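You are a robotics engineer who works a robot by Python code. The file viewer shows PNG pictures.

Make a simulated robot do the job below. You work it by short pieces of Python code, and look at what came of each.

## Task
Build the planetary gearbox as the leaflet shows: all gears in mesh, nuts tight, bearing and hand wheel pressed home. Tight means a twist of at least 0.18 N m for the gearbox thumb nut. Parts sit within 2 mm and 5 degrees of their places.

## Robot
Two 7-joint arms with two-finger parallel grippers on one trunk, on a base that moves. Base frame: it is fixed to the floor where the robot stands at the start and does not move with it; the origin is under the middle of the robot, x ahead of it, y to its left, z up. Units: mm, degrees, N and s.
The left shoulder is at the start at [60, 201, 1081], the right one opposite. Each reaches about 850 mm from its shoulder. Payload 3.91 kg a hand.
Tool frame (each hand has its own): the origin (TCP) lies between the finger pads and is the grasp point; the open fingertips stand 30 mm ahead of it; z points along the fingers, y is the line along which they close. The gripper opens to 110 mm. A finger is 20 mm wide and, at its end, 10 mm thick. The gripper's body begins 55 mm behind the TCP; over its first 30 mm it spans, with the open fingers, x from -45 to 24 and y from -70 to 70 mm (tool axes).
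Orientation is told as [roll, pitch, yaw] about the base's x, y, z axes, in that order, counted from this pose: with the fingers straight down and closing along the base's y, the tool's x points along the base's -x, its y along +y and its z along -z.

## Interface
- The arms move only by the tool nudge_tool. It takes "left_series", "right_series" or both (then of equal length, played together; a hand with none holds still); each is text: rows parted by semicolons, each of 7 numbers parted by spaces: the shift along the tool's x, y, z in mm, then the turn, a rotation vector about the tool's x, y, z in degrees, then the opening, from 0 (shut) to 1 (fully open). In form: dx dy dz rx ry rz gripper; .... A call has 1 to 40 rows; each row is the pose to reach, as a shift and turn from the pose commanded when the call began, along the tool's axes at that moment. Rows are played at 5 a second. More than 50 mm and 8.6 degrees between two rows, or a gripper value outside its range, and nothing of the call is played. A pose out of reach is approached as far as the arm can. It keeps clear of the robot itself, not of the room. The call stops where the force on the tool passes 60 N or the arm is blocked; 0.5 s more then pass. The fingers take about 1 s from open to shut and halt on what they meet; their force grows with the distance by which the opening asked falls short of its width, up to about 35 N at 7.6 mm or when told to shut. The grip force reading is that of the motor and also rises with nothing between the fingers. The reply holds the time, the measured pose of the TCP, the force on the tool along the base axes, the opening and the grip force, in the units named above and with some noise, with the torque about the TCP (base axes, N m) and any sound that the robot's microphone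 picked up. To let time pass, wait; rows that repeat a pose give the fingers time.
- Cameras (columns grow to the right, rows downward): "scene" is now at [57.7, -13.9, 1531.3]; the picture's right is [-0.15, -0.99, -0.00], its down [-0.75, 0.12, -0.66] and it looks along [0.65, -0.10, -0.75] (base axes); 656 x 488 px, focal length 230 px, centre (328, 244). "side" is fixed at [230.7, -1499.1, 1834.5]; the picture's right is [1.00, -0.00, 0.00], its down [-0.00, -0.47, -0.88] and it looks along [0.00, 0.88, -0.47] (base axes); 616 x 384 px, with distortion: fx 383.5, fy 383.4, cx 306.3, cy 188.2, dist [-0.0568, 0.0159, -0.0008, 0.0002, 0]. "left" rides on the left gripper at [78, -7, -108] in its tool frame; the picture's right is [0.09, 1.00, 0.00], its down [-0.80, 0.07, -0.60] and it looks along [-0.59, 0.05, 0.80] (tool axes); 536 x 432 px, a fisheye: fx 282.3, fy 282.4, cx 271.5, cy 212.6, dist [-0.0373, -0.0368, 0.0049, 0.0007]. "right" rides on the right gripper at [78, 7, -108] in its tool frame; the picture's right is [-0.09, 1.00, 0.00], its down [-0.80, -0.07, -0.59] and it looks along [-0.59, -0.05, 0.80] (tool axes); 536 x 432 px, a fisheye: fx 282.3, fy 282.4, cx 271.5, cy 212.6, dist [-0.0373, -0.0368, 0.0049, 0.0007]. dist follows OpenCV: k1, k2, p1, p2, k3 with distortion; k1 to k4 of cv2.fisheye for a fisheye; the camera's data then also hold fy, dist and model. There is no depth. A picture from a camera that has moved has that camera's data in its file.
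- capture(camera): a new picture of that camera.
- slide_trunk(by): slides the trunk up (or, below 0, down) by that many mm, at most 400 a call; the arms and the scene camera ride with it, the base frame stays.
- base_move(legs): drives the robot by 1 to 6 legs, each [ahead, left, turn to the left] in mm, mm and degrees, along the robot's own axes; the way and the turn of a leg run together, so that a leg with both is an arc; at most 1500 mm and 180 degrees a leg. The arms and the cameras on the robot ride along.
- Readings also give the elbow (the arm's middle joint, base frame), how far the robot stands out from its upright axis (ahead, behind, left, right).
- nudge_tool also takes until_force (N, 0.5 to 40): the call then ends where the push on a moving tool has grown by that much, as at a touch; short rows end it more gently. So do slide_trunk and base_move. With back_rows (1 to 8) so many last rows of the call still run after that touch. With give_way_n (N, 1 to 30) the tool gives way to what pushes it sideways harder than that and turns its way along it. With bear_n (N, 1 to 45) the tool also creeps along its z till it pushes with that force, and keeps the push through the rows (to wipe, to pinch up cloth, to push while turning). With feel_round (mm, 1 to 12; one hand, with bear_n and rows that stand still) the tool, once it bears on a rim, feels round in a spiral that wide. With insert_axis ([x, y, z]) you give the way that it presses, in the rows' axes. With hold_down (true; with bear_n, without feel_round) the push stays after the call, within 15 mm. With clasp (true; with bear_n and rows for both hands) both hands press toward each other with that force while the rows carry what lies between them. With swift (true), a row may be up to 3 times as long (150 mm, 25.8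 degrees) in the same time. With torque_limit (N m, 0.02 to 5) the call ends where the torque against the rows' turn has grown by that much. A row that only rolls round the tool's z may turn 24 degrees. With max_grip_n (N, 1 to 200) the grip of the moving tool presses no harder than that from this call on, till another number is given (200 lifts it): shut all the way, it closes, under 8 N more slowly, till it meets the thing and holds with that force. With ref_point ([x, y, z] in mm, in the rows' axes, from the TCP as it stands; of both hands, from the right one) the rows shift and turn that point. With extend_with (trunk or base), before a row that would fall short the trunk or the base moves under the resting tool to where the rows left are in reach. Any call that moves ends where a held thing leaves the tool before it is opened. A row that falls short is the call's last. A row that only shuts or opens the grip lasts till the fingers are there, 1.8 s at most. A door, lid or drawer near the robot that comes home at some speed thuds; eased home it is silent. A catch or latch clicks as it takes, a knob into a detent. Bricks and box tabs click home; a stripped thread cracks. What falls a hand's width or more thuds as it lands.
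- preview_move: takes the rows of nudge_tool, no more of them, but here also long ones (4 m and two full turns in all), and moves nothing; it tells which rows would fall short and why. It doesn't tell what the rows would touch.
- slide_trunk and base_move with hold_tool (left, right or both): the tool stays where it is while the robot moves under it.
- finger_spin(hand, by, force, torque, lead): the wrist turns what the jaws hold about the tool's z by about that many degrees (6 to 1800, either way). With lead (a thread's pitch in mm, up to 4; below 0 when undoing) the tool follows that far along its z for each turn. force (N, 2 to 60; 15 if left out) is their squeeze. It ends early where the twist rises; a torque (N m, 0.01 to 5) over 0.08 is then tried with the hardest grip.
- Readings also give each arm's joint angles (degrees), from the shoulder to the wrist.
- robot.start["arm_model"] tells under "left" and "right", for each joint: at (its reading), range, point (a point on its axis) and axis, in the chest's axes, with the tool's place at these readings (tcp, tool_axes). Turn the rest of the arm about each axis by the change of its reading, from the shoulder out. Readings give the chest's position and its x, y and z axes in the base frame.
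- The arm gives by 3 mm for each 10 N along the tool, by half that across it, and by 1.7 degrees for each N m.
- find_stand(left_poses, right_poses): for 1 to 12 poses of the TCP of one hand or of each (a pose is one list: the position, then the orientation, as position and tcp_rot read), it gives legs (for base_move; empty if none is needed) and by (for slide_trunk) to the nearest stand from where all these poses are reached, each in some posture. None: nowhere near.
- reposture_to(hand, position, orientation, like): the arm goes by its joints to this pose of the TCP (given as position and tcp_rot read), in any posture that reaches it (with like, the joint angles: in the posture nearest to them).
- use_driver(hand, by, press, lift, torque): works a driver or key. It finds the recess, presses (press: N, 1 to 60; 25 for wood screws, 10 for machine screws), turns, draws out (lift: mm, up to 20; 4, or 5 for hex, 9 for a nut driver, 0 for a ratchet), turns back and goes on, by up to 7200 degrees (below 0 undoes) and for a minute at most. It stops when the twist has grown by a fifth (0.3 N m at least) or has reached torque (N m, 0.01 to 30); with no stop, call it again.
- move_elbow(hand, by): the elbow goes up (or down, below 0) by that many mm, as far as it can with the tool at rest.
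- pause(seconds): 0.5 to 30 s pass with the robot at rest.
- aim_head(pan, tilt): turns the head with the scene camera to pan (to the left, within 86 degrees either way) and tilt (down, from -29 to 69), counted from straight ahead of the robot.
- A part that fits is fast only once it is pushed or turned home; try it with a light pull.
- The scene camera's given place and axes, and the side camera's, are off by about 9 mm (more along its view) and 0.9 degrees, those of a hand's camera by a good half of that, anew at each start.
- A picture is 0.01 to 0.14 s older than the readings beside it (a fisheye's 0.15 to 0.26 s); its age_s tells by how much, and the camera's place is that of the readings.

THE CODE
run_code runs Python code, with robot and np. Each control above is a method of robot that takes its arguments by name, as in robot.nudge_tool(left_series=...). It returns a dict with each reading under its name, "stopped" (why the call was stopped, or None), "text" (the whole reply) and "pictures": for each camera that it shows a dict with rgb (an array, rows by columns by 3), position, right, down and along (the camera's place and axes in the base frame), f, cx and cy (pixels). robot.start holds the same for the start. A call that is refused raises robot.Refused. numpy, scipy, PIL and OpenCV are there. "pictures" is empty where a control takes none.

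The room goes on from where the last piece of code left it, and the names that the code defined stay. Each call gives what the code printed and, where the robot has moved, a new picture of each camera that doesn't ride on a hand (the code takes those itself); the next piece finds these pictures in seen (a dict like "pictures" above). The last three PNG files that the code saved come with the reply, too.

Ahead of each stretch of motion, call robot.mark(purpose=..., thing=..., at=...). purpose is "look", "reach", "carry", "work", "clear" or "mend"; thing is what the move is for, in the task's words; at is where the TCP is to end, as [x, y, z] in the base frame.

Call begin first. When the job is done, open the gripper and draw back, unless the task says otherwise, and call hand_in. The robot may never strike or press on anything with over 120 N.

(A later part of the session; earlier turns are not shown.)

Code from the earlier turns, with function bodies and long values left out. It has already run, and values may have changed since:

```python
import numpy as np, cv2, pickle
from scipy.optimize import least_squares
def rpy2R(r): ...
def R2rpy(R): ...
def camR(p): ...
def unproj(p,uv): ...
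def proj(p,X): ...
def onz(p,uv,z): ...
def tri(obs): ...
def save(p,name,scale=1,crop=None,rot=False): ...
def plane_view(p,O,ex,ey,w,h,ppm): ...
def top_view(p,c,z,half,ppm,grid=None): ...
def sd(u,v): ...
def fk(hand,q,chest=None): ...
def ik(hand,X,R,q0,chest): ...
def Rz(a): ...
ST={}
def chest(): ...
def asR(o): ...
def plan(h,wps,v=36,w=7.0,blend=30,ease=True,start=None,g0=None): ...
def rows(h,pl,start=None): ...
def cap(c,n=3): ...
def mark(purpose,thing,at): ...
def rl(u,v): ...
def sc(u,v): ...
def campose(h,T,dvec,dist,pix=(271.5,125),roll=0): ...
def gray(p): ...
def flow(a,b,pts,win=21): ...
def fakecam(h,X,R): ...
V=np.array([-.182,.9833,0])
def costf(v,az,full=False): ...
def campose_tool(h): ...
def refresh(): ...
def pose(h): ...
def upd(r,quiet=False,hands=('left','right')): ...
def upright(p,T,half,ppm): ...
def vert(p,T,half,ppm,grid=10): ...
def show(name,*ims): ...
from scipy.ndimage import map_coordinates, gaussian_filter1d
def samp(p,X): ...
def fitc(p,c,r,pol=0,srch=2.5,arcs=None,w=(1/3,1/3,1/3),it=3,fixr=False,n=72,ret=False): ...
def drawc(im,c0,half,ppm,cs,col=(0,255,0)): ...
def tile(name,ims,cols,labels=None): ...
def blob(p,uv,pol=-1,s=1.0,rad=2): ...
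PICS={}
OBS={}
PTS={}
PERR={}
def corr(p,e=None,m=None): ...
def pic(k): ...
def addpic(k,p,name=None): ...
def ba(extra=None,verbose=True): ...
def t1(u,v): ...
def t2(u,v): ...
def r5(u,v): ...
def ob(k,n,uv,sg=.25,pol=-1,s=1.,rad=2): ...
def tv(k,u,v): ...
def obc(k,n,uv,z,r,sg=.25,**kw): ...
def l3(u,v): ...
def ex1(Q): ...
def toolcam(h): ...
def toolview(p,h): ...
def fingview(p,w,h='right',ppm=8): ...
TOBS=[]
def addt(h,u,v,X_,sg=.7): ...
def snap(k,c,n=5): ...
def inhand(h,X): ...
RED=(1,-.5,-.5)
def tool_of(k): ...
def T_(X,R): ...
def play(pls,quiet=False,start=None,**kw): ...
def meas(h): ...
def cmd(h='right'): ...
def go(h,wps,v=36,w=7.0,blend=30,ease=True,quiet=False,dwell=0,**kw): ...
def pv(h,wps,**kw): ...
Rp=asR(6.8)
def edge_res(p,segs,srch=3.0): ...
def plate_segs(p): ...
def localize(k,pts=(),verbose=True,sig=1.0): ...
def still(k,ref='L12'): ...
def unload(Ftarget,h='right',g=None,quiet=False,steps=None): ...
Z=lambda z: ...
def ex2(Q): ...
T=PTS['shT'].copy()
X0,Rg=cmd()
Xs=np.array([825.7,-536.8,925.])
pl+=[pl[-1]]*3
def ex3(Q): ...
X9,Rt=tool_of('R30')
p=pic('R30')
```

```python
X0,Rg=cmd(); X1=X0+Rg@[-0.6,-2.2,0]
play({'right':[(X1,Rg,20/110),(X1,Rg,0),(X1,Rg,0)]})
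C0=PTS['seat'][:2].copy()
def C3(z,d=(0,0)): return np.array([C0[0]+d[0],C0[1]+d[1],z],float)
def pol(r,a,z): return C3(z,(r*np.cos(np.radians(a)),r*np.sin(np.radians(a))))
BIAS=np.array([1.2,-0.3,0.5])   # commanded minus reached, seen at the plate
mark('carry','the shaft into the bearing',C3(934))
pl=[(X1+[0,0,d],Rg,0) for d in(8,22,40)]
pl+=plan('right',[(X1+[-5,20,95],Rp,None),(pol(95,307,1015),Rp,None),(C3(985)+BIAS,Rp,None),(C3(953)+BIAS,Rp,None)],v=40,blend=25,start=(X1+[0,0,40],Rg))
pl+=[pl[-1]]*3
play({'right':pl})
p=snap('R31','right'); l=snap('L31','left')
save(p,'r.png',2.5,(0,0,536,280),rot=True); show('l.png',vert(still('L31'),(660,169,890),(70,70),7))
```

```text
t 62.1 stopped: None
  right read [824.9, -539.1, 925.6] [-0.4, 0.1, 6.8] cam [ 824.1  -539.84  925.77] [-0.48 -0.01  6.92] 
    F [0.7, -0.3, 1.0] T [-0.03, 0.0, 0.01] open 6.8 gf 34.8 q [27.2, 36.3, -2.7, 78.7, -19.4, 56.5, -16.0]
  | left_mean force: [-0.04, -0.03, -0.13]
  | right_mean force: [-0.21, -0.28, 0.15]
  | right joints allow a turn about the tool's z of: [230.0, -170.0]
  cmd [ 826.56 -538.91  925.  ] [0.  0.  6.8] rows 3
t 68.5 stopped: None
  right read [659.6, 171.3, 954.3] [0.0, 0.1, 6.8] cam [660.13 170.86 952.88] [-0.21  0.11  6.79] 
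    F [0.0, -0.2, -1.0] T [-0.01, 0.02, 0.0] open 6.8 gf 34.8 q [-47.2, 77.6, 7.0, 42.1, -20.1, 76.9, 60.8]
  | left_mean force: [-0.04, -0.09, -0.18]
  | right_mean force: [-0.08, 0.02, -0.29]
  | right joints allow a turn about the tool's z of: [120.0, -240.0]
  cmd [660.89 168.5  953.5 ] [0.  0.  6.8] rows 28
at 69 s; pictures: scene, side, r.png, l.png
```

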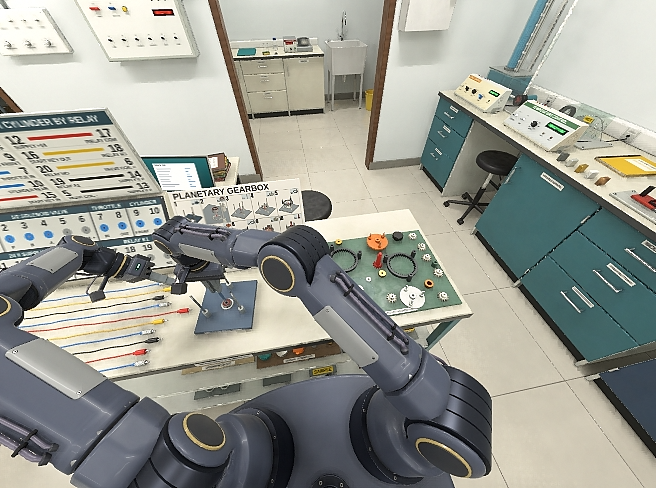

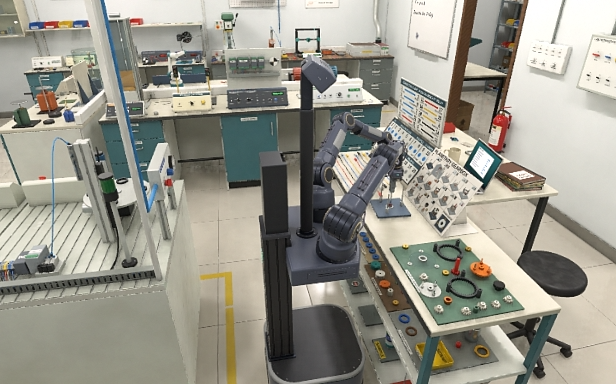

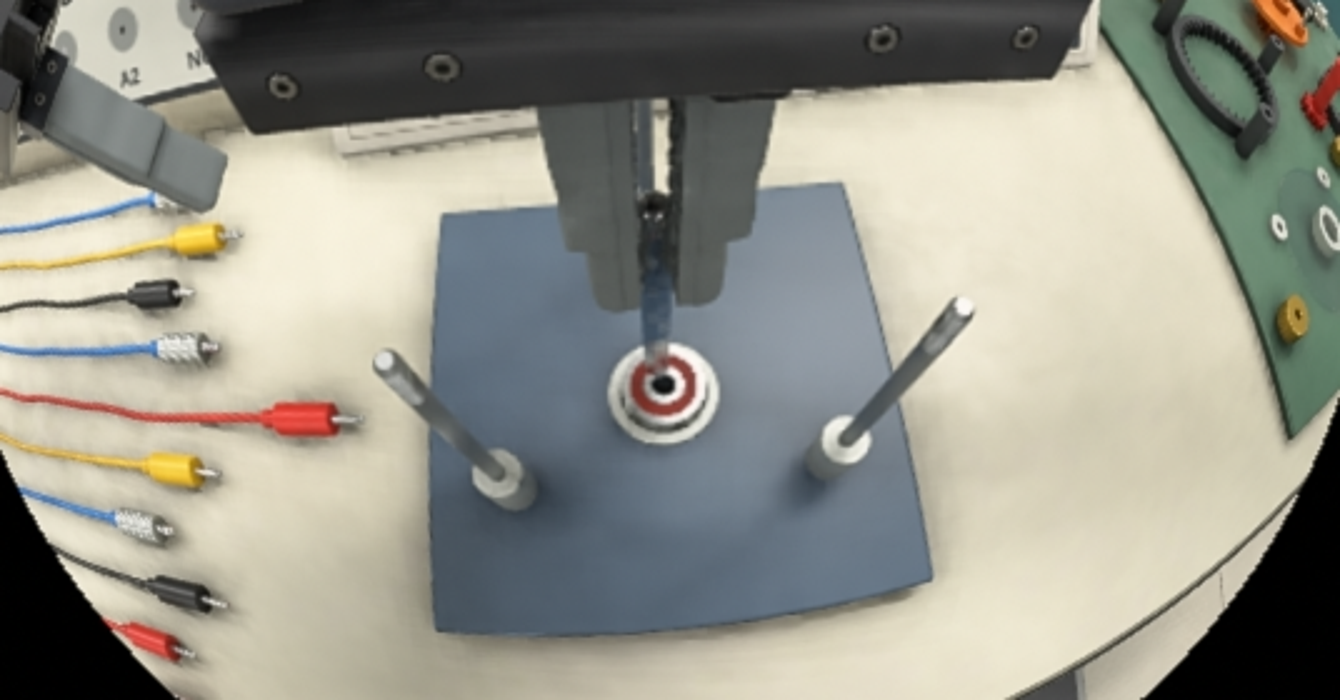

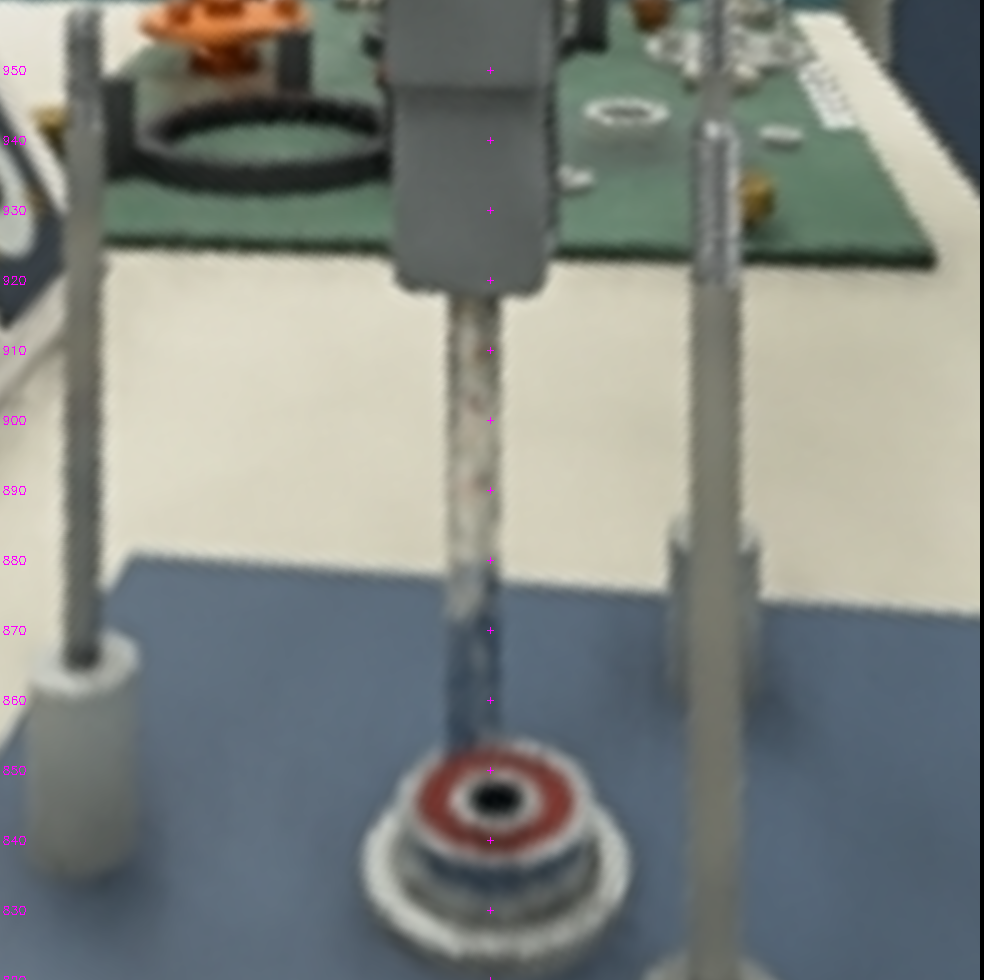

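```python
def hnorm(p,T):
    d=np.array(T,float)-p['position']; d[2]=0; d/=np.linalg.norm(d); return np.cross(d,[0,0,1]),d
def profile(p,T,z0,z1,half=10):
    rt,d=hnorm(p,T); s=np.linspace(-half,half,int(half*20)+1); zs=np.linspace(z0,z1,15)
    X=np.array([T[0],T[1],0])+zs[:,None,None]*np.array([0,0,1.])+s[None,:,None]*rt; return s,samp(p,X).mean(0),rt
def cyl(p,T,z0,z1,r,guess=0,srch=3):
    s,I,rt=profile(p,T,z0,z1,r+abs(guess)+srch+3); g=np.linalg.norm(gaussian_filter1d(I,3,axis=0,order=1),axis=1)
    cs=np.arange(guess-srch,guess+srch,.02); rs=np.arange(r-.6,r+.6,.05)
    sc_=np.sqrt(np.interp(cs[:,None]-rs,s,g))+np.sqrt(np.interp(cs[:,None]+rs,s,g)); i,j=np.unravel_index(sc_.argmax(),sc_.shape)
    return round(float(cs[i]),2),round(float(rs[j]),2),rt[:2]
BT=np.r_[C0,847.4]
def anchor(k,T,r,**kw):
    """shift picture k's pose so that the circle seen near T lies at T"""
    p=pic(k); c,r2,e=fitc(p,T,r,**kw); uv=proj(p,c)[0]
    return uv,c,r2,e
pts={}
for k in('R31','L31'):
    uv,c,r2,e=anchor(k,BT,11,pol=-1,w=RED,srch=3,arcs=[(60,310)] if k[0]=='R' else [(20,210)]); print(k,c,r2,e)
    pts[k]=[(BT,uv,.15)]
for n,uv in(('pt1',r5(385,361)),('pt2',r5(961,307))):
    c,r2,e=fitc(pic('R31'),onz(pic('R31'),uv,958),1.75,-1,.8,fixr=True); pts['R31'].append((PTS[n],proj(pic('R31'),c)[0],.3))
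for n,uv in dict(cFL=(440,213),cFR=(843,183),cNL=(436,630),cNR=(932,579)).items(): pts['R31'].append((PTS[n],r5(*uv),.4))
EOFF=0.3
p=localize('R31',pts['R31']); l=localize('L31',pts['L31'],sig=1.3)
print(tool_of('R31')[0])
for z0,z1 in((856,866),(880,895),(900,915)): print('L',z0,cyl(l,BT,z0,z1,3.7,-3))
for z0,z1 in((858,866),(866,872),(880,900)): print('R',z0,cyl(p,BT,z0,z1,3.7,-2))
show('l.png',vert(l,BT+[0,0,8],(25,25),12,5),vert(p,BT+[0,0,20],(20,50),8,5))
```

```text
R31 [657.51 168.5  847.4 ] 10.793811723912276 0.1487882754534123
L31 [659.55 171.27 847.4 ] 10.97841862941345 0.28042842944155183
R31 pose err [ 0.97  0.24  1.28  0.01 -0.12 -0.05] edges [(13, 0.15), (11, 0.21), (19, 0.09)] [array([0.1, 0.3]), array([ 0.2, -0.1]), array([-0.4, -0.2]), array([-0.7, -0.6]), array([0.4, 0.5]), array([ 0.5, -0.1]), array([-0.4, -0.2])]
L31 pose err [ 0.27 -2.31  0.25  0.04  0.14  0.02] edges [(19, 0.09), (20, 0.73), (11, -0.07)] [array([-0.2,  0.2])]
[661.35 171.04 954.32]
L 856 (-3.14, 3.85, array([-0.97, -0.25]))
L 880 (-3.26, 3.85, array([-0.97, -0.25]))
L 900 (-3.24, 3.85, array([-0.97, -0.25]))
R 858 (-3.24, 4.25, array([ 0.01, -1.  ]))
R 866 (-3.8, 3.1, array([ 0.01, -1.  ]))
R 880 (-2.1, 3.5, array([ 0.01, -1.  ]))
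at 69 s; pictures: l.png
```

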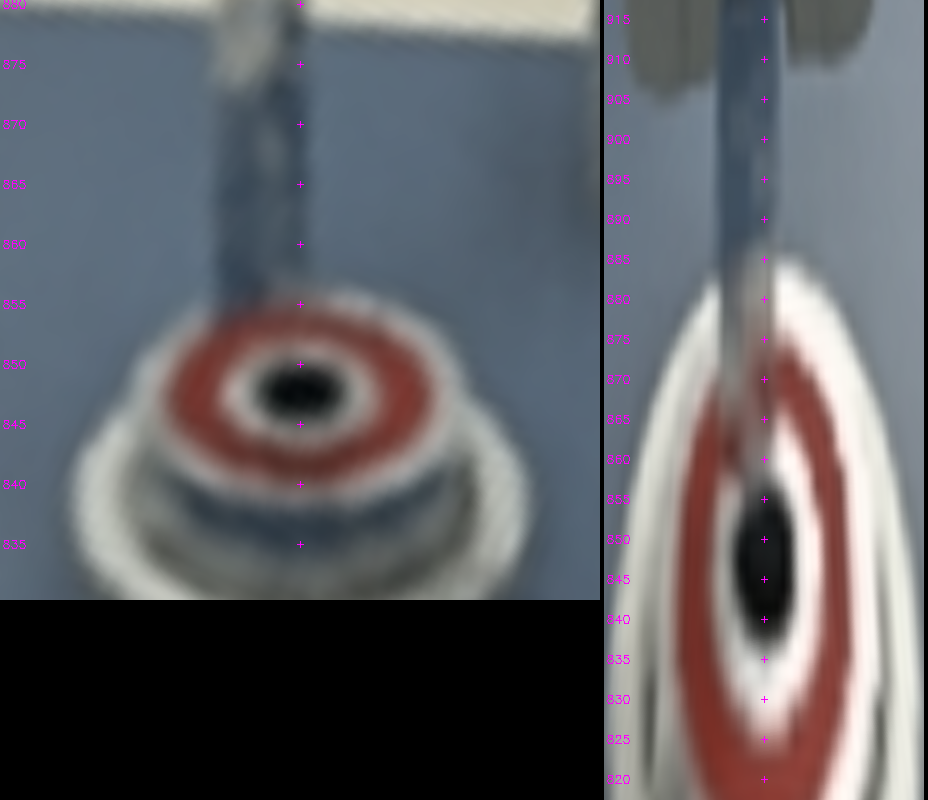

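```python
X0,Rg=cmd(); X1=X0+[-2.75,-2.1,0]
play({'right':[(X1-[0,0,d],Rg,0) for d in(1,3,5.5,8,11,14,17,19.5,22,24)]},until_force=5)
l=snap('L32','left'); p=snap('R32','right')
show('l.png',vert(still('L32','L31'),BT+[0,0,18],(25,35),12,5))
```

```text
t 71.2 stopped: stopped in row 10 (right hand): the force on the tool changed by as much as was asked; the commanded pose now lies on the row's line, as far along as the tool got
  right read [657.3, 167.6, 932.1] [0.4, 0.0, 6.8] cam [657.4  167.24 933.07] [ 0.23 -0.14  6.8 ] 
    F [1.3, 2.7, -0.6] T [0.22, -0.09, 0.01] open 6.8 gf 35.1 q [-46.8, 77.7, 6.6, 45.9, -20.3, 72.7, 61.5]
  | right joints allow a turn about the tool's z of: [120.0, -240.0]
  | stopped in row 10 (right hand): the force on the tool changed by as much as was asked; the commanded pose now lies on the row's line, as far along as the tool got
  cmd [657.35 167.42 932.58] [0.  0.  6.8] rows 10
at 71 s; pictures: scene, side, l.png
```

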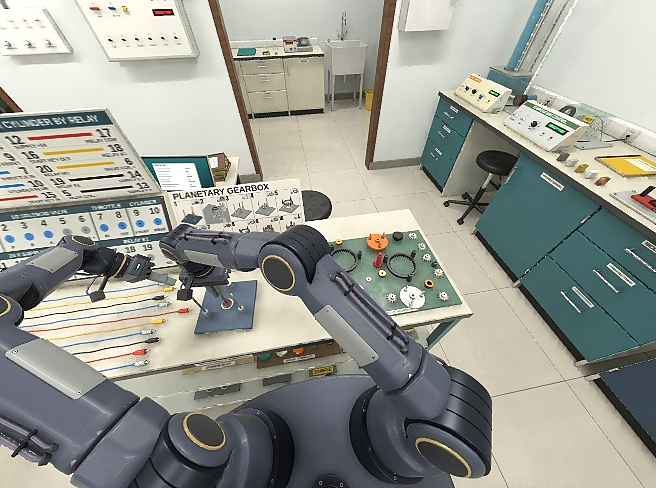

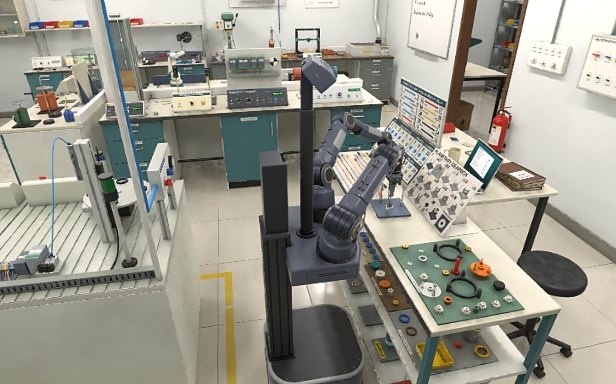

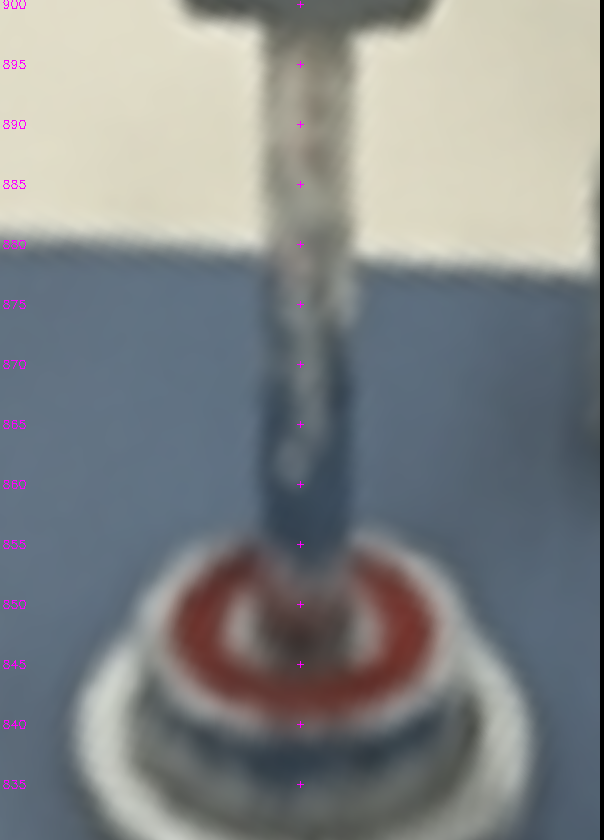

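```python
X0,Rg=cmd(); X1=X0+[0.25,0.5,0]
mark('work','seat the shaft in the bearing',X1)
play({'right':[(X1-[0,0,d],Rg,0) for d in(2,4.5,4.5,4.5)]})
```

```text
t 72.1 stopped: None
  right read [656.9, 167.7, 932.0] [0.3, -0.3, 6.8] cam [657.38 166.64 932.75] [ 0.17 -0.34  6.84] 
    F [1.2, 2.0, 8.9] T [0.06, -0.13, -0.01] open 6.8 gf 35.1 q [-46.9, 77.8, 6.5, 45.8, -20.3, 72.6, 61.7]
  | left_mean force: [0.38, -0.32, 0.01]
  | right_mean force: [0.83, 1.34, 9.11]
  | right joints allow a turn about the tool's z of: [120.0, -240.0]
  cmd [657.6  167.92 928.08] [0.  0.  6.8] rows 4
at 72 s; pictures: scene, side
```

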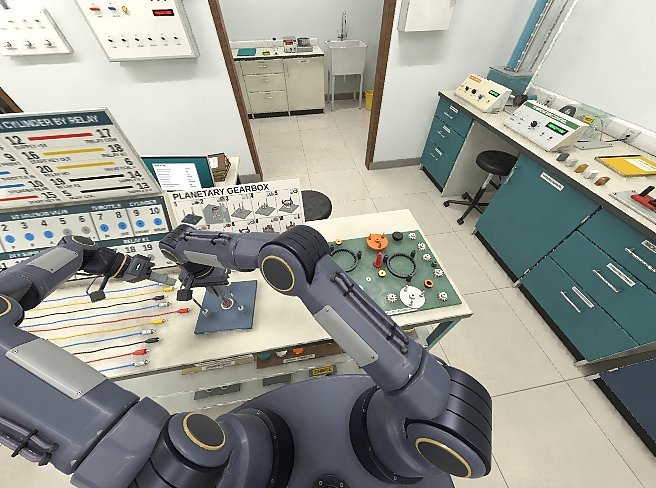

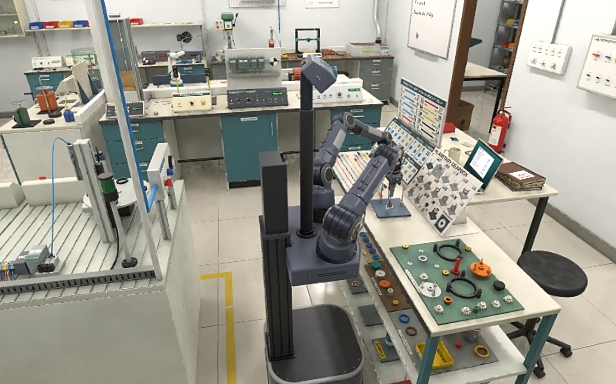

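```python
cw=PTS['carW']
for k,arcs in(('R4',[(-120,140)]),('R30',[(-100,100)]),('L2',[(-60,170)]),('S4',[(-120,140)])):
    for z in(830,834,838):
        c,r_,e=fitc(pic(k),[cw[0],cw[1],z],39.5,-1,4,arcs=arcs); print(k,z,c,round(r_,2),round(e,2))
show('t1.png',top_view(pic('R4'),cw,834,55,6,grid=10),top_view(pic('R30'),cw,834,55,6,grid=10))
show('t2.png',vert(pic('L2'),np.r_[cw[:2],840],(50,40),6,5),vert(pic('L4'),np.r_[cw[:2],840],(50,40),6,5))
```

```text
R4 830 [ 696.16 -432.09  830.  ] 40.17 0.34
R4 834 [ 695.1  -431.34  834.  ] 39.69 0.27
R4 838 [ 694.27 -430.61  838.  ] 39.17 0.29
R30 830 [ 694.77 -430.48  830.  ] 40.53 0.08
R30 834 [ 695.78 -432.55  834.  ] 39.74 0.07
R30 838 [ 696.73 -434.61  838.  ] 38.99 0.08
L2 830 [ 696.44 -433.18  830.  ] 40.17 0.28
L2 834 [ 695.42 -428.85  834.  ] 39.66 0.19
L2 838 [ 694.5  -424.86  838.  ] 39.33 0.22
S4 830 [ 696.71 -432.88  830.  ] 40.52 0.31
S4 834 [ 694.99 -431.35  834.  ] 40.27 0.35
S4 838 [ 692.76 -429.95  838.  ] 40.0 0.37
at 72 s; pictures: t1.png, t2.png
```

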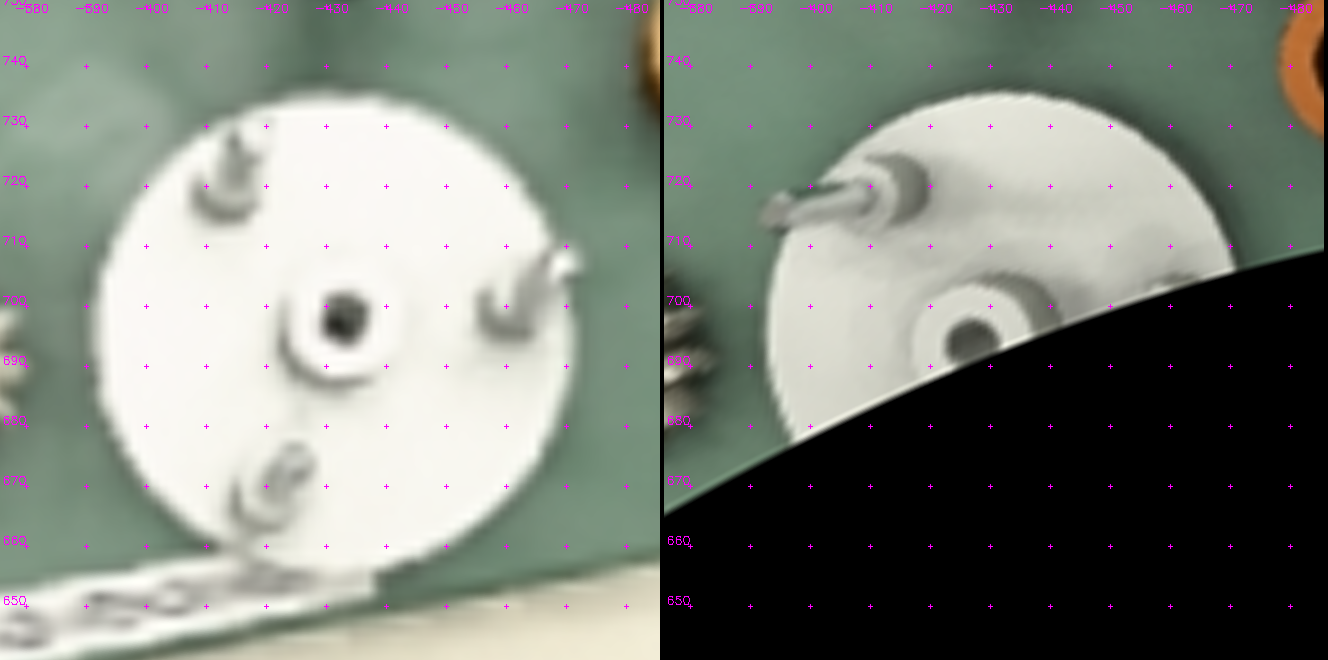

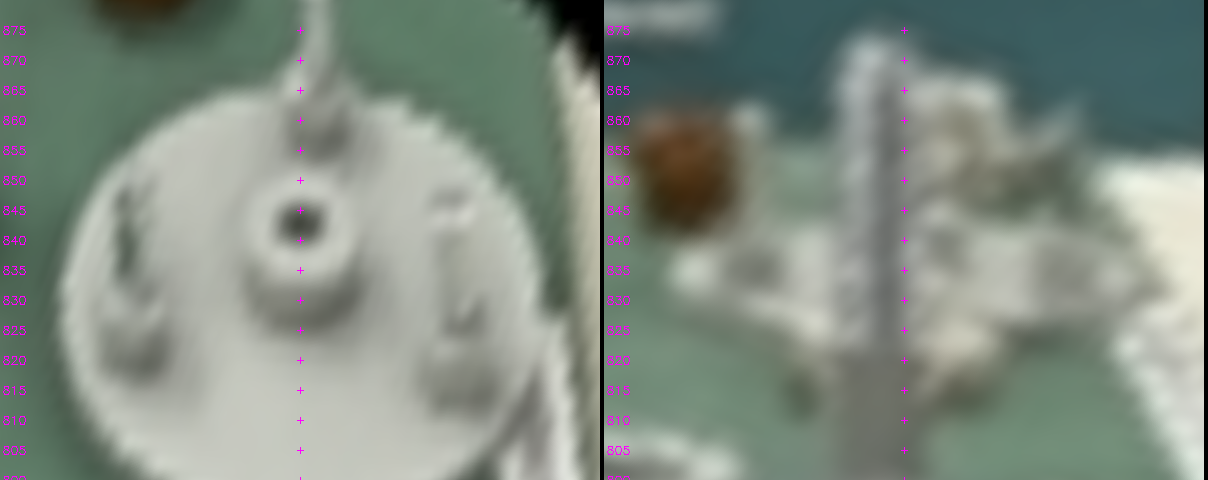

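```python
X0,Rg=cmd(); X0[2]=932.4
CW=np.array([695.7,-431.2,842.]); Rw=asR(36.7); Xw=CW-Rw[:,0]*4
mark('clear','the shaft',np.r_[X0[:2],1000])
pl=[(X0,Rg,0),(X0,Rg,30/110),(X0,Rg,30/110),(X0,Rg,30/110)]
pl+=plan('right',[(np.r_[X0[:2],1012],Rp,30),(np.r_[Xw[:2],985]+V*40,Rw,None),(np.r_[Xw[:2],950],Rw,None),(np.r_[Xw[:2],882],Rw,None)],v=42,blend=30,start=(X0,Rg),g0=30/110)
pl+=[pl[-1]]*3
play({'right':pl[:7]}) if False else None
mark('reach','the white carrier',np.r_[Xw[:2],864.5])
play({'right':pl})
p=snap('R33','right'); l=snap('L33','left')
save(p,'r.png',2.5,(0,0,536,280),rot=True); show('l.png',vert(still('L33','L31'),BT+[0,0,40],(25,55),8,5),top_view(p,CW,842,45,9,grid=10))
```

```text
t 78.6 stopped: None
  right read [697.2, -429.7, 882.8] [0.2, 0.1, 36.5] cam [ 698.23 -430.44  882.78] [ 0.01  0.02 36.5 ] 
    F [-0.9, -0.7, 0.2] T [-0.02, -0.05, -0.04] open 29.7 gf 0.0 q [16.8, 26.6, -6.1, 115.8, -29.1, 33.6, -24.2]
  | left_mean force: [0.02, 0.08, -0.07]
  | right_mean force: [0.0, 0.07, -0.17]
  | right joints allow a turn about the tool's z of: [280.0, -170.0]
  cmd [ 698.91 -428.81  882.  ] [ 0.   0.  36.7] rows 27
at 79 s; pictures: scene, side, r.png, l.png
```

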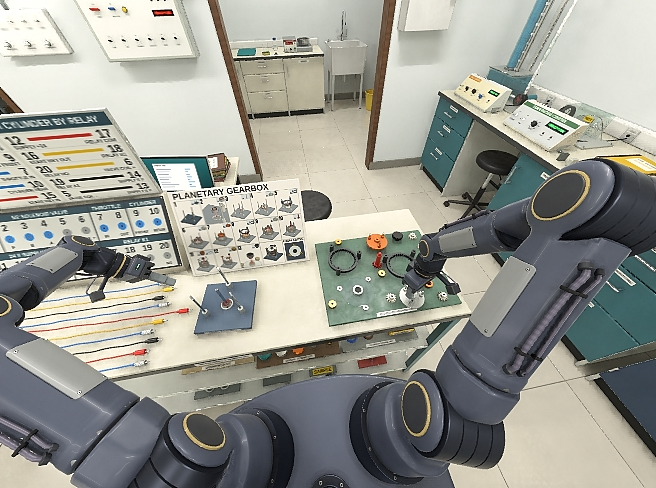

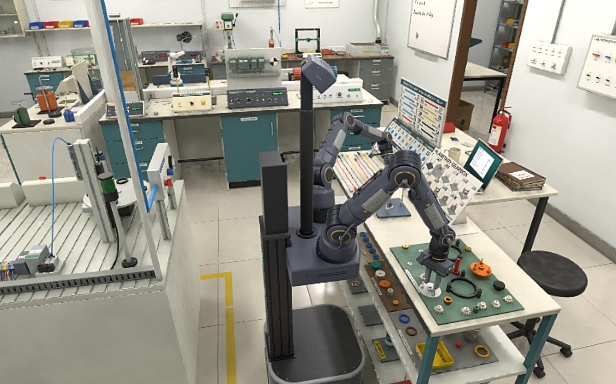

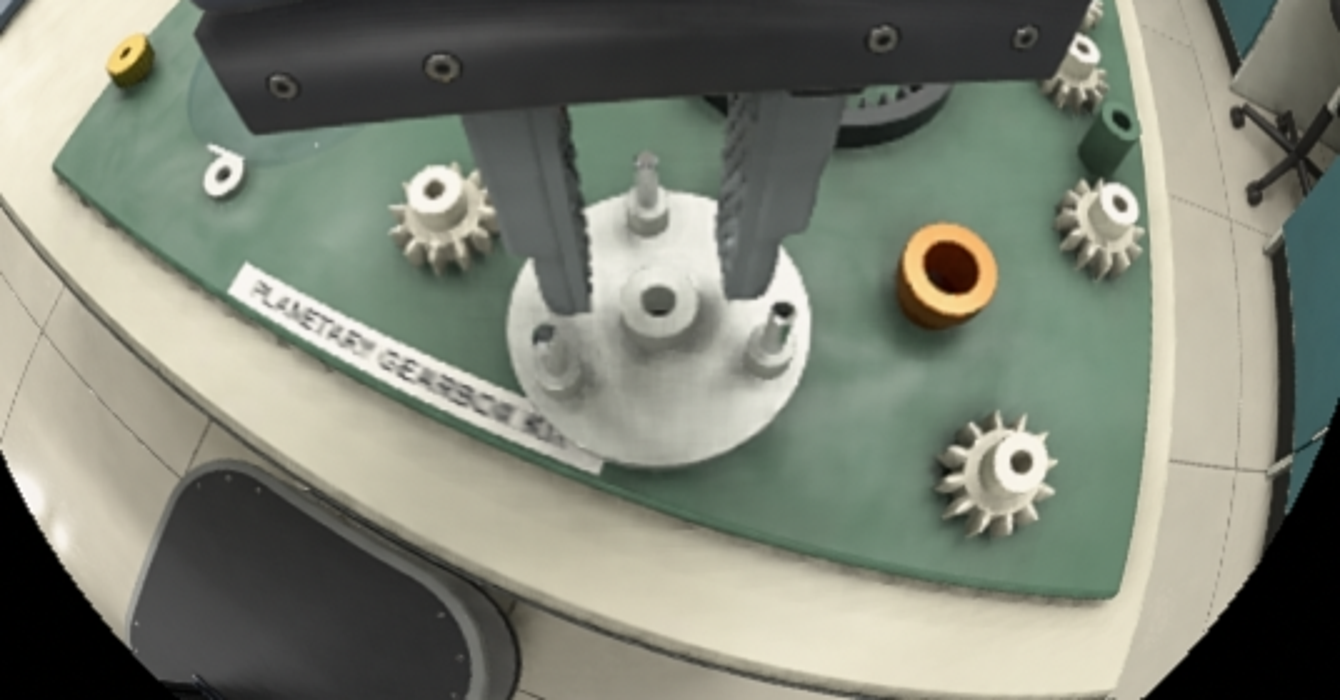

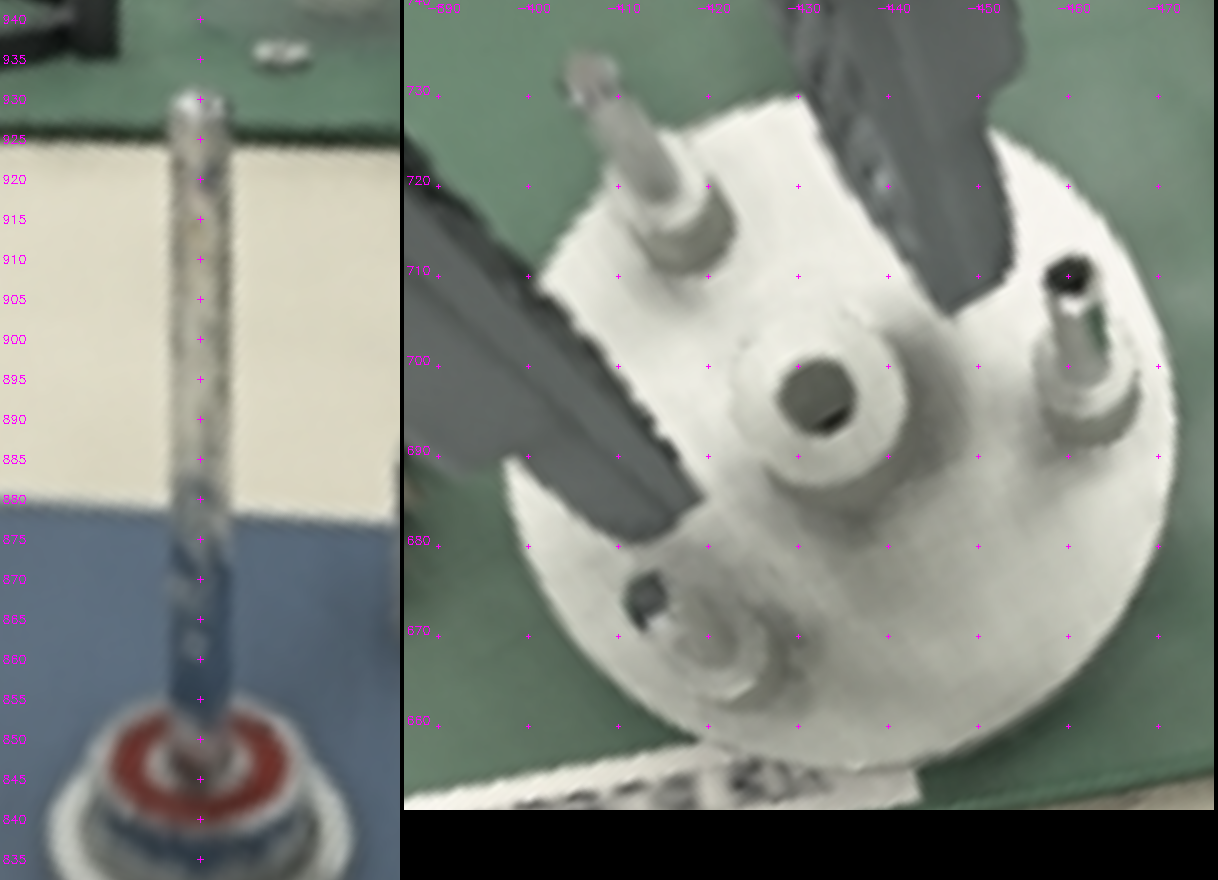

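```python
k='R33'
print(obc(k,'carW',r5(658,299),842,4.3,sg=.2,pol=1,srch=1.5))
for n,uv,s_ in (('pl1',(435,188),2),('pl2',(1021,460),2),('pl3',(1119,204),1.6),('pl4',(1082,49),1.2),('nut1',(125,52),1.),('earC',(223,173),1.2)): ob(k,n,r5(*uv),.3,s=s_)
print(obc(k,'bush',r5(950,265),843,14,sg=.3,pol=-1,w=RED,srch=2.5,arcs=[(-110,110)])); ob(k,'hold',r5(1122,121),.5,s=1.5); ob(k,'matNL',r5(52,167),.7,0)
for n in('pl2','pl4'): PTS[n]=tri([(pic(kk),OBS[kk][n][:2]) for kk in OBS if n in OBS[kk]])[0]
OBS['R4']['carW'][2]=.6
def ex3(Q):
    o=[ex2(Q)]
    for g in(('rB1','rB2','rB3'),('pl1','pl2','pl3','pl4')):
        z=np.array([Q[n][2] for n in g]); o.append((z-z.mean())/.15)
    return np.concatenate(o)
ba(ex3,verbose=1)
for n in('hold','rB1','rB2','rB3','pl1','pl2','pl3','pl4','bush','carW','earC','nut1','seat'): print(n,PTS[n])
X9,Rt=tool_of(k); print(X9,R2rpy(Rt),'hub in hand',Rt.T@(PTS['carW']-X9))
p=pic(k); cw=PTS['carW']
for z in(831,832,833): print(z,fitc(p,[cw[0],cw[1],z],40,-1,2,arcs=[(100,320)]))
for a in(36.7,156.7,276.7):
    c,r_,e=fitc(p,[cw[0]+30*np.cos(np.radians(a)),cw[1]+30*np.sin(np.radians(a)),841.5],5.7,0,1.5,arcs=[(110,330)],fixr=True); d=c-cw; print(np.degrees(np.arctan2(d[1],d[0])),np.hypot(*d[:2]))
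```

```text
(array([ 696.53, -432.21,  842.  ]), 4.28, 0.09)
(array([ 742.39, -495.5 ,  843.  ]), 14.14, 0.2)
left [ 0.57  3.17 -1.18 -0.14 -0.37 -0.35] +- [0.41 0.39 0.6  0.11 0.11 0.1 ]
right [-1.37  5.2  -6.74 -0.19 -0.11  0.28] +- [0.25 0.29 0.56 0.09 0.08 0.07]
scene [ 2.42  0.37  7.53 -0.4   0.01  0.9 ] +- [3.23 3.22 1.46 0.24 0.21 0.11]
R4 24 rms 0.37 [ 0.52  0.51 -0.02 -0.05 -0.01  0.01] []
R5 11 rms 0.25 [ 0.78 -0.88 -0.58  0.02  0.04  0.03] []
L2 25 rms 0.46 [-2.08 -0.89  1.77 -0.02  0.01  0.04] []
L4 10 rms 0.58 [-1.42 -0.74 -0.14  0.01  0.02 -0.05] []
S4 23 rms 0.41 [ 0.01 -0.01 -0.01  0.    0.   -0.  ] []
L0 4 rms 0.37 [ 0.09 -0.41 -0.18 -0.02  0.01 -0.04] []
R0 1 rms 0.37 [-0.23  0.56  0.25  0.07 -0.01  0.05] []
R7 6 rms 0.37 [ 0.6  -0.8   0.08 -0.04 -0.06  0.  ] [('earA', 0.8)]
R9 10 rms 0.28 [ 1.06  0.99  0.57  0.02 -0.02 -0.1 ] []
L9 9 rms 0.89 [-0.24 -0.78  1.77 -0.09 -0.05 -0.01] [('sp1', 2.0)]
R30 13 rms 0.36 [ 0.62  1.32 -0.27  0.01 -0.02  0.04] [('carW', 1.2)]
R33 10 rms 0.17 [-0.64  0.36  0.63  0.05  0.03 -0.03] []
hold [ 822.95 -539.08  850.35]
rB1 [ 842.6  -363.49  863.87]
rB2 [ 864.38 -468.45  863.88]
rB3 [ 762.88 -434.81  863.82]
pl1 [ 690.07 -362.96  846.52]
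pl2 [ 697.69 -531.45  846.52]
pl3 [ 789.54 -542.91  846.55]
pl4 [ 857.5  -519.85  846.52]
bush [ 741.56 -495.16  843.49]
carW [ 696.26 -431.45  841.69]
earC [ 657.05 -277.09  831.5 ]
nut1 [ 663.26 -170.66  841.78]
seat [659.69 168.77 838.97]
[ 697.56 -430.01  883.41] [ 0.07  0.01 36.47] hub in hand [ 1.9  -0.43 41.72]
831 (array([ 696.47, -431.34,  831.  ]), np.float64(40.081843072164766), np.float64(0.10789749225597285))
832 (array([ 696.09, -431.58,  832.  ]), np.float64(39.85583280833972), np.float64(0.1018733647396491))
833 (array([ 695.7 , -431.82,  833.  ]), np.float64(39.61145721213649), np.float64(0.09809488617879936))
37.584114781412325 30.095967475821517
158.0851120181395 30.192805384245627
-83.41049827921154 29.768038913150573
at 79 s; pictures: none, as the robot has not moved
```

```python
X0,Rg=cmd(); X1=X0+Rg@[-2.1,-0.6,0]; Rw=asR(37.4)
play({'right':[(X1-[0,0,d],Rw,30/110) for d in(4,12,18,19.5)]+[(X1-[0,0,19.5],Rw,0)]*2})
p=snap('R34','right'); print('hub in hand',fitc(toolview(p,'right'),[4,0,22],4.3,1,1.5))
assert 17<ST['right_opening']<21
X1,_=cmd()
Xp=C3(0)-Rp[:,0]*4+[1.0,-1.3,0.3]
mark('carry','the white carrier onto the shaft',Xp+[0,0,884])
pl=[(X1+[0,0,d],Rw,0) for d in(10,35)]
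pl+=plan('right',[(X1+[0,10,100],Rw,None),(Xp-V*110+[0,0,1016],Rp,None),(Xp+[0,0,1014],Rp,None),(Xp+[0,0,974],Rp,None)],v=40,blend=25,start=(X1+[0,0,35],Rw))
pl+=[pl[-1]]*3
play({'right':pl})
p=snap('R35','right'); l=snap('L35','left')
save(p,'r.png',2.5,(0,0,536,280),rot=True); show('l.png',vert(still('L35','L31'),(C0[0],C0[1],920),(70,60),8,5))
```

```text
t 80.6 stopped: None
  right read [698.8, -429.1, 864.1] [0.0, 0.3, 37.3] cam [ 699.86 -428.62  863.84] [-0.22  0.06 37.28] 
    F [-0.1, -0.7, 3.8] T [-0.06, -0.06, -0.05] open 19.0 gf 34.4 q [16.7, 29.9, -7.0, 115.3, -30.5, 30.7, -23.5]
  | left_mean force: [-0.21, 0.5, 0.15]
  | right_mean force: [-0.35, 0.14, 4.83]
  | right joints allow a turn about the tool's z of: [280.0, -170.0]
  cmd [ 700.95 -428.04  862.5 ] [ 0.   0.  37.4] rows 6
hub in hand (array([ 4.68, -0.  , 22.  ]), np.float64(4.324135710072983), np.float64(0.11501201368569346))
t 86.1 stopped: None
  right read [662.3, 167.7, 975.1] [0.0, 0.2, 6.7] cam [664.36 166.38 975.18] [-0.2   0.04  6.78] 
    F [-0.4, 0.2, -0.8] T [0.03, 0.02, -0.02] open 19.0 gf 34.7 q [-48.0, 75.9, 4.9, 41.4, -17.8, 78.9, 59.4]
  | left_mean force: [0.07, -0.05, 0.16]
  | right_mean force: [-0.1, 0.14, -1.12]
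  | right joints allow a turn about the tool's z of: [120.0, -240.0]
  cmd [664.66 167.98 974.3 ] [0.  0.  6.8] rows 24
at 86 s; pictures: scene, side, r.png, l.png
```

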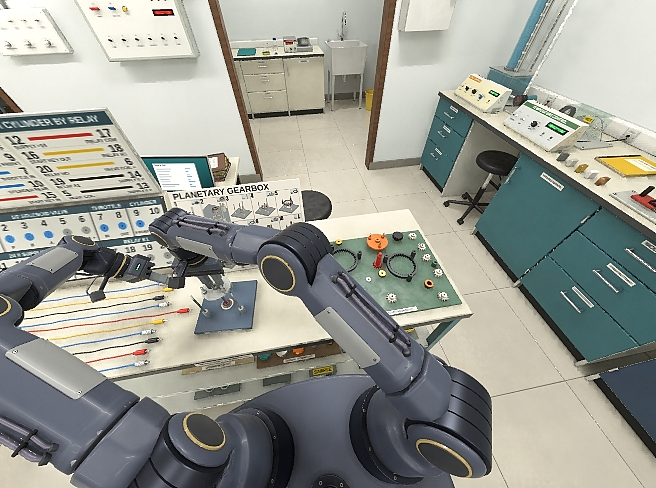

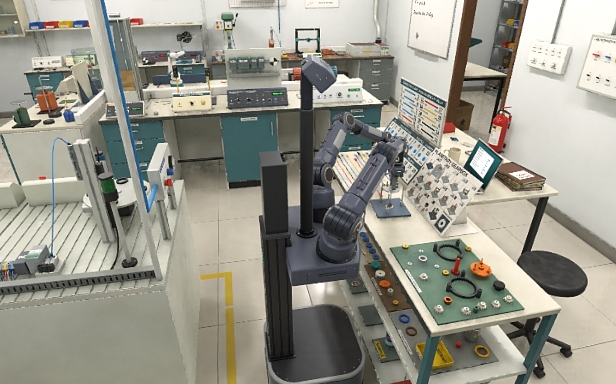

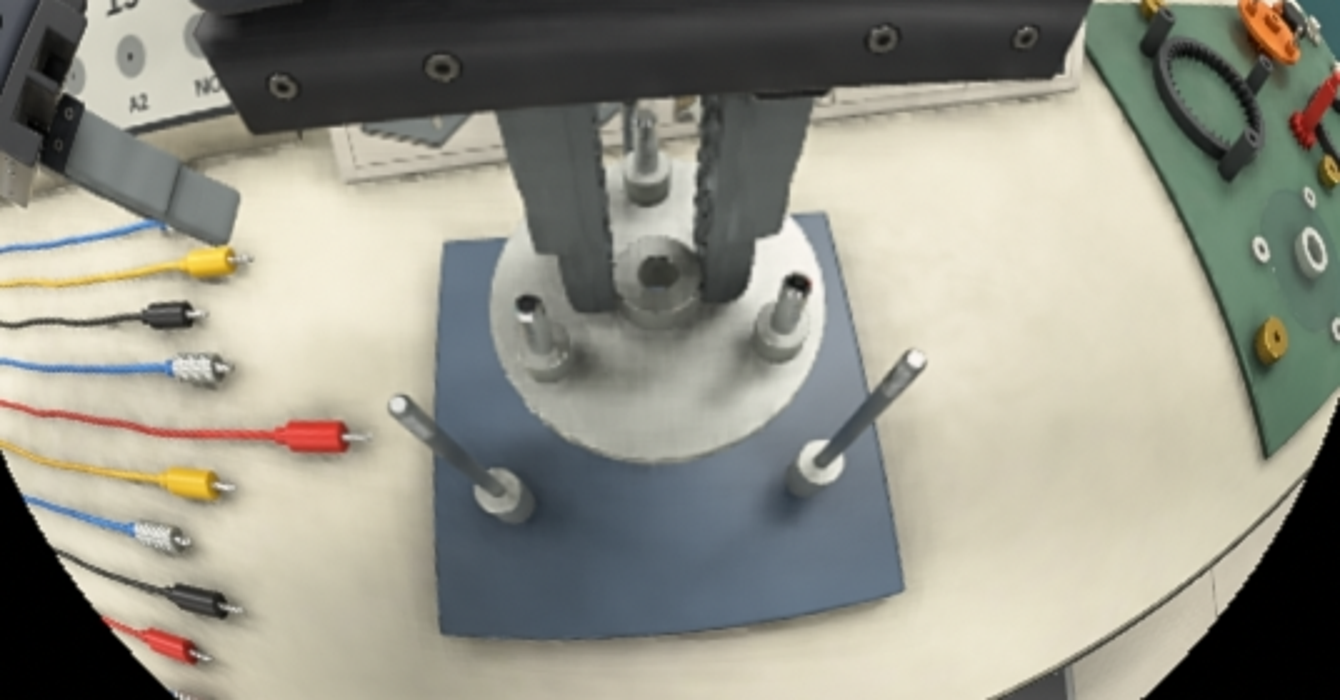

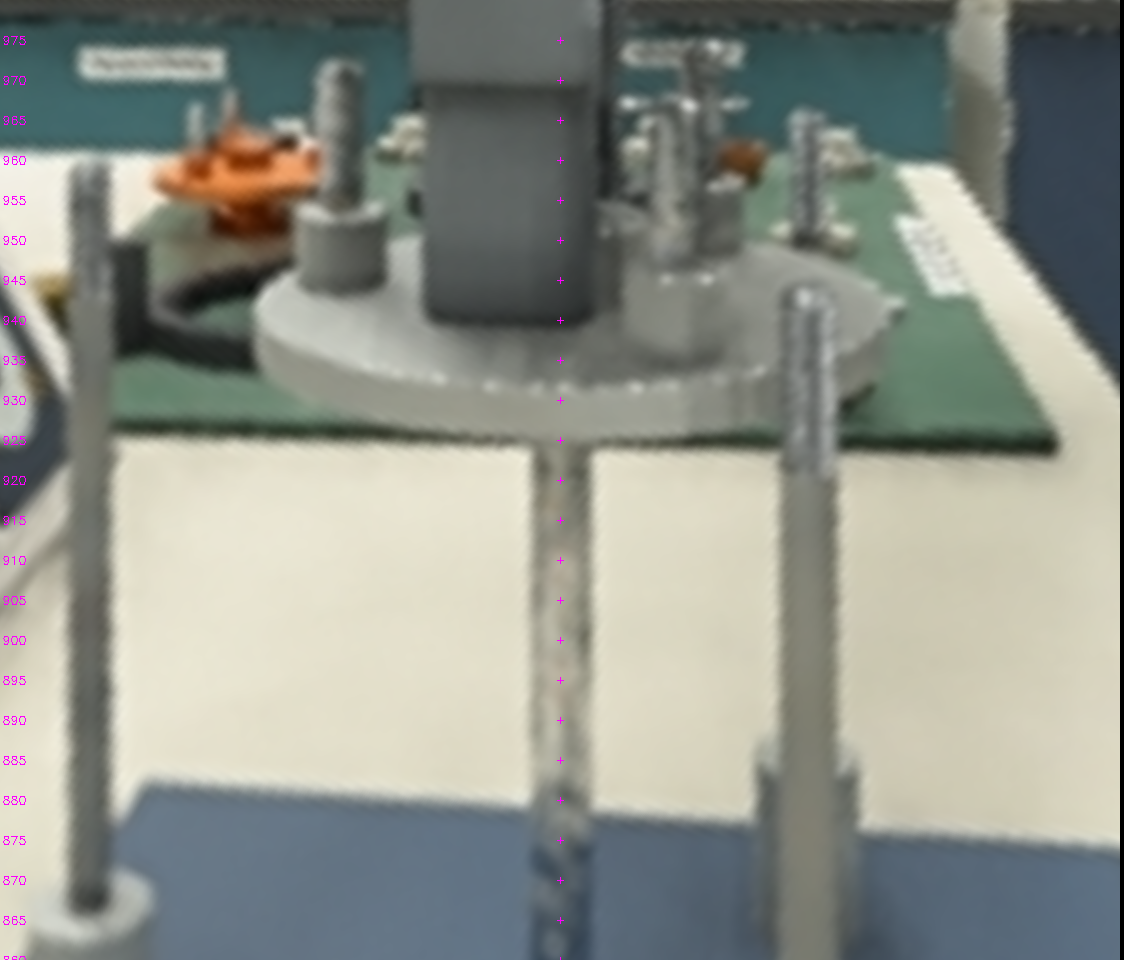

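```python
lib8=r'''
def vis(uv): return (uv[:,1]>4)&(uv[:,1]<222)&(np.hypot(uv[:,0]-271.5,uv[:,1]-212.6)<255)
def cyl2(p,T,z0,z1,r,guess=0,srch=2.5):
    s,I,rt=profile(p,T,z0,z1,r+abs(guess)+srch+3); g=np.linalg.norm(gaussian_filter1d(I,3,axis=0,order=1),axis=1)
    cs=np.arange(guess-srch,guess+srch,.02); rs=np.arange(r-.3,r+.3,.05)
    a,b=np.interp(cs[:,None]-rs,s,g),np.interp(cs[:,None]+rs,s,g); sc_=np.sqrt(a*b); i,j=np.unravel_index(sc_.argmax(),sc_.shape)
    return cs[i],rs[j],rt,sc_.max()
def loc(k,zlo=866,posts=(1,2),tops=(1,2),pts=(),edges=True,verbose=True,sig=1.2,lines=(),zhi=936):
    e=PERR.get(k,np.zeros(6))
    for it,srch in enumerate((3.5,1.5,1.2)):
        p=corr(PICS[k],e); E=edge_res(p,plate_segs(p),max(srch,2.5)) if edges else []; Ls=[]; Ps=list(pts)
        spec=[(PTS['pt%d'%i],z,z+10,2.9) for i in posts for z in np.arange(zlo,zhi-9,10)]+[(T,z0,z1,r) for T,z0,z1,r in lines]
        for T,z0,z1,r in spec:
            X=np.array([T[0],T[1],(z0+z1)/2])
            if not vis(proj(p,X))[0]: continue
            c,r2,rt,q=cyl2(p,T,z0,z1,r,0,srch)
            if q>.8: Ls.append((X,rt,proj(p,X+rt*c)[0]))
        if it>0:
            for i in tops:
                T=PTS['pt%d'%i]
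                if vis(proj(p,T))[0]:
                    c,r2,er=fitc(p,T,1.75,-1,.9,fixr=True,n=36); Ps.append((T,proj(p,c)[0],.35))
        def lres(q):
            o=[]
            for X,rt,uv in Ls:
                d=unproj(q,uv)[0]; n=np.array([d[1],-d[0],0]); n/=np.linalg.norm(n); o.append(n@(q['position']-X))
            return np.array(o)
        rob=lambda d:d/np.sqrt(np.sqrt(1+d**4/4))
        def f(e):
            q=corr(PICS[k],e); o=[e/(np.array([1,1,.8,.1,.1,.1])*sig),rob(lres(q)/.2)]
            for X,N,uv in E: o.append(rob(((onz(q,uv,X[0,2])-X)*N).sum(1)/.6))
            for X,uv,sg in Ps: o.append(rob((proj(q,X)[0]-uv)/sg))
            return np.concatenate(o)
        e=least_squares(f,e).x
    PERR[k]=e; q=pic(k)
    if verbose: print(k,'err',e,'edges',[(len(X),round(float(np.median(((onz(q,uv,X[0,2])-X)*N).sum(1))),2)) for X,N,uv in E],'lines',lres(q),'pts',[(proj(q,X)[0]-uv).round(1).tolist() for X,uv,sg in Ps])
    return q
def solve2(a,na,b,nb): return np.linalg.solve(np.array([na[:2],nb[:2]]),[a,b])
'''
open('lib8.py','w').write(lib8); exec(lib8)
p=loc('R35'); l=loc('L35',posts=(0,1),tops=(),zlo=870,zhi=915)
X9,Rt=tool_of('R35'); q=toolview(p,'right')
hb=fitc(q,[4.5,0,21.6],4.3,1,1.5); dk=fitc(q,[4.5,0,31.6],40,0,1.5,arcs=[(-100,100)]); print(hb,dk)
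print(X9,R2rpy(Rt),'hub',X9+Rt@hb[0]-C3(0),'disc',X9+Rt@dk[0]-C3(0))
print('shaft',cyl2(l,C3(0),905,922,3.8),cyl2(l,C3(0),882,895,3.8))
s_,I,rt=profile(l,C3(0),937.5,940.5,46); g=np.linalg.norm(gaussian_filter1d(I,3,axis=0,order=1),axis=1)
print([s_[m][g[m].argmax()] for m in((s_<-36),(s_>38))])
show('l.png',vert(l,C3(935),(48,22),13,5))
```

```text
R35 err [-0.35  0.93 -1.22 -0.08  0.08  0.02] edges [(6, 0.04), (6, 0.34), (23, 0.16)] lines [ 0.1   0.    0.44 -0.1   0.1   0.41  0.01  0.09  0.09  0.03 -0.01 -0.11 -0.01 -0.01] pts [[0.2, 0.0], [-0.1, 0.1]]
L35 err [ 0.41 -1.25 -0.83 -0.13  0.06  0.05] edges [(20, 0.23), (20, -0.09), (11, 0.09)] lines [ 0.09  0.09 -0.01  0.03 -0.01  0.09  0.04 -0.2 ] pts []
(array([ 4.71, -0.15, 21.6 ]), np.float64(4.391414325398527), np.float64(0.09567341026271227)) (array([ 4.95,  0.15, 31.6 ]), np.float64(39.69592048594994), np.float64(0.09779505356081586))
[663.84 167.18 973.85] [-0.27  0.13  6.8 ] hub [ -0.54  -2.43 952.26] disc [ -0.84  -2.22 942.26]
shaft (np.float64(-0.09999999999999787), np.float64(3.799999999999999), array([-0.97, -0.25,  0.  ]), np.float64(10.46865067287009)) (np.float64(-0.09999999999999787), np.float64(3.8999999999999986), array([-0.97, -0.25,  0.  ]), np.float64(5.970506045488623))
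[np.float64(-38.6), np.float64(41.2)]
at 86 s; pictures: l.png
```

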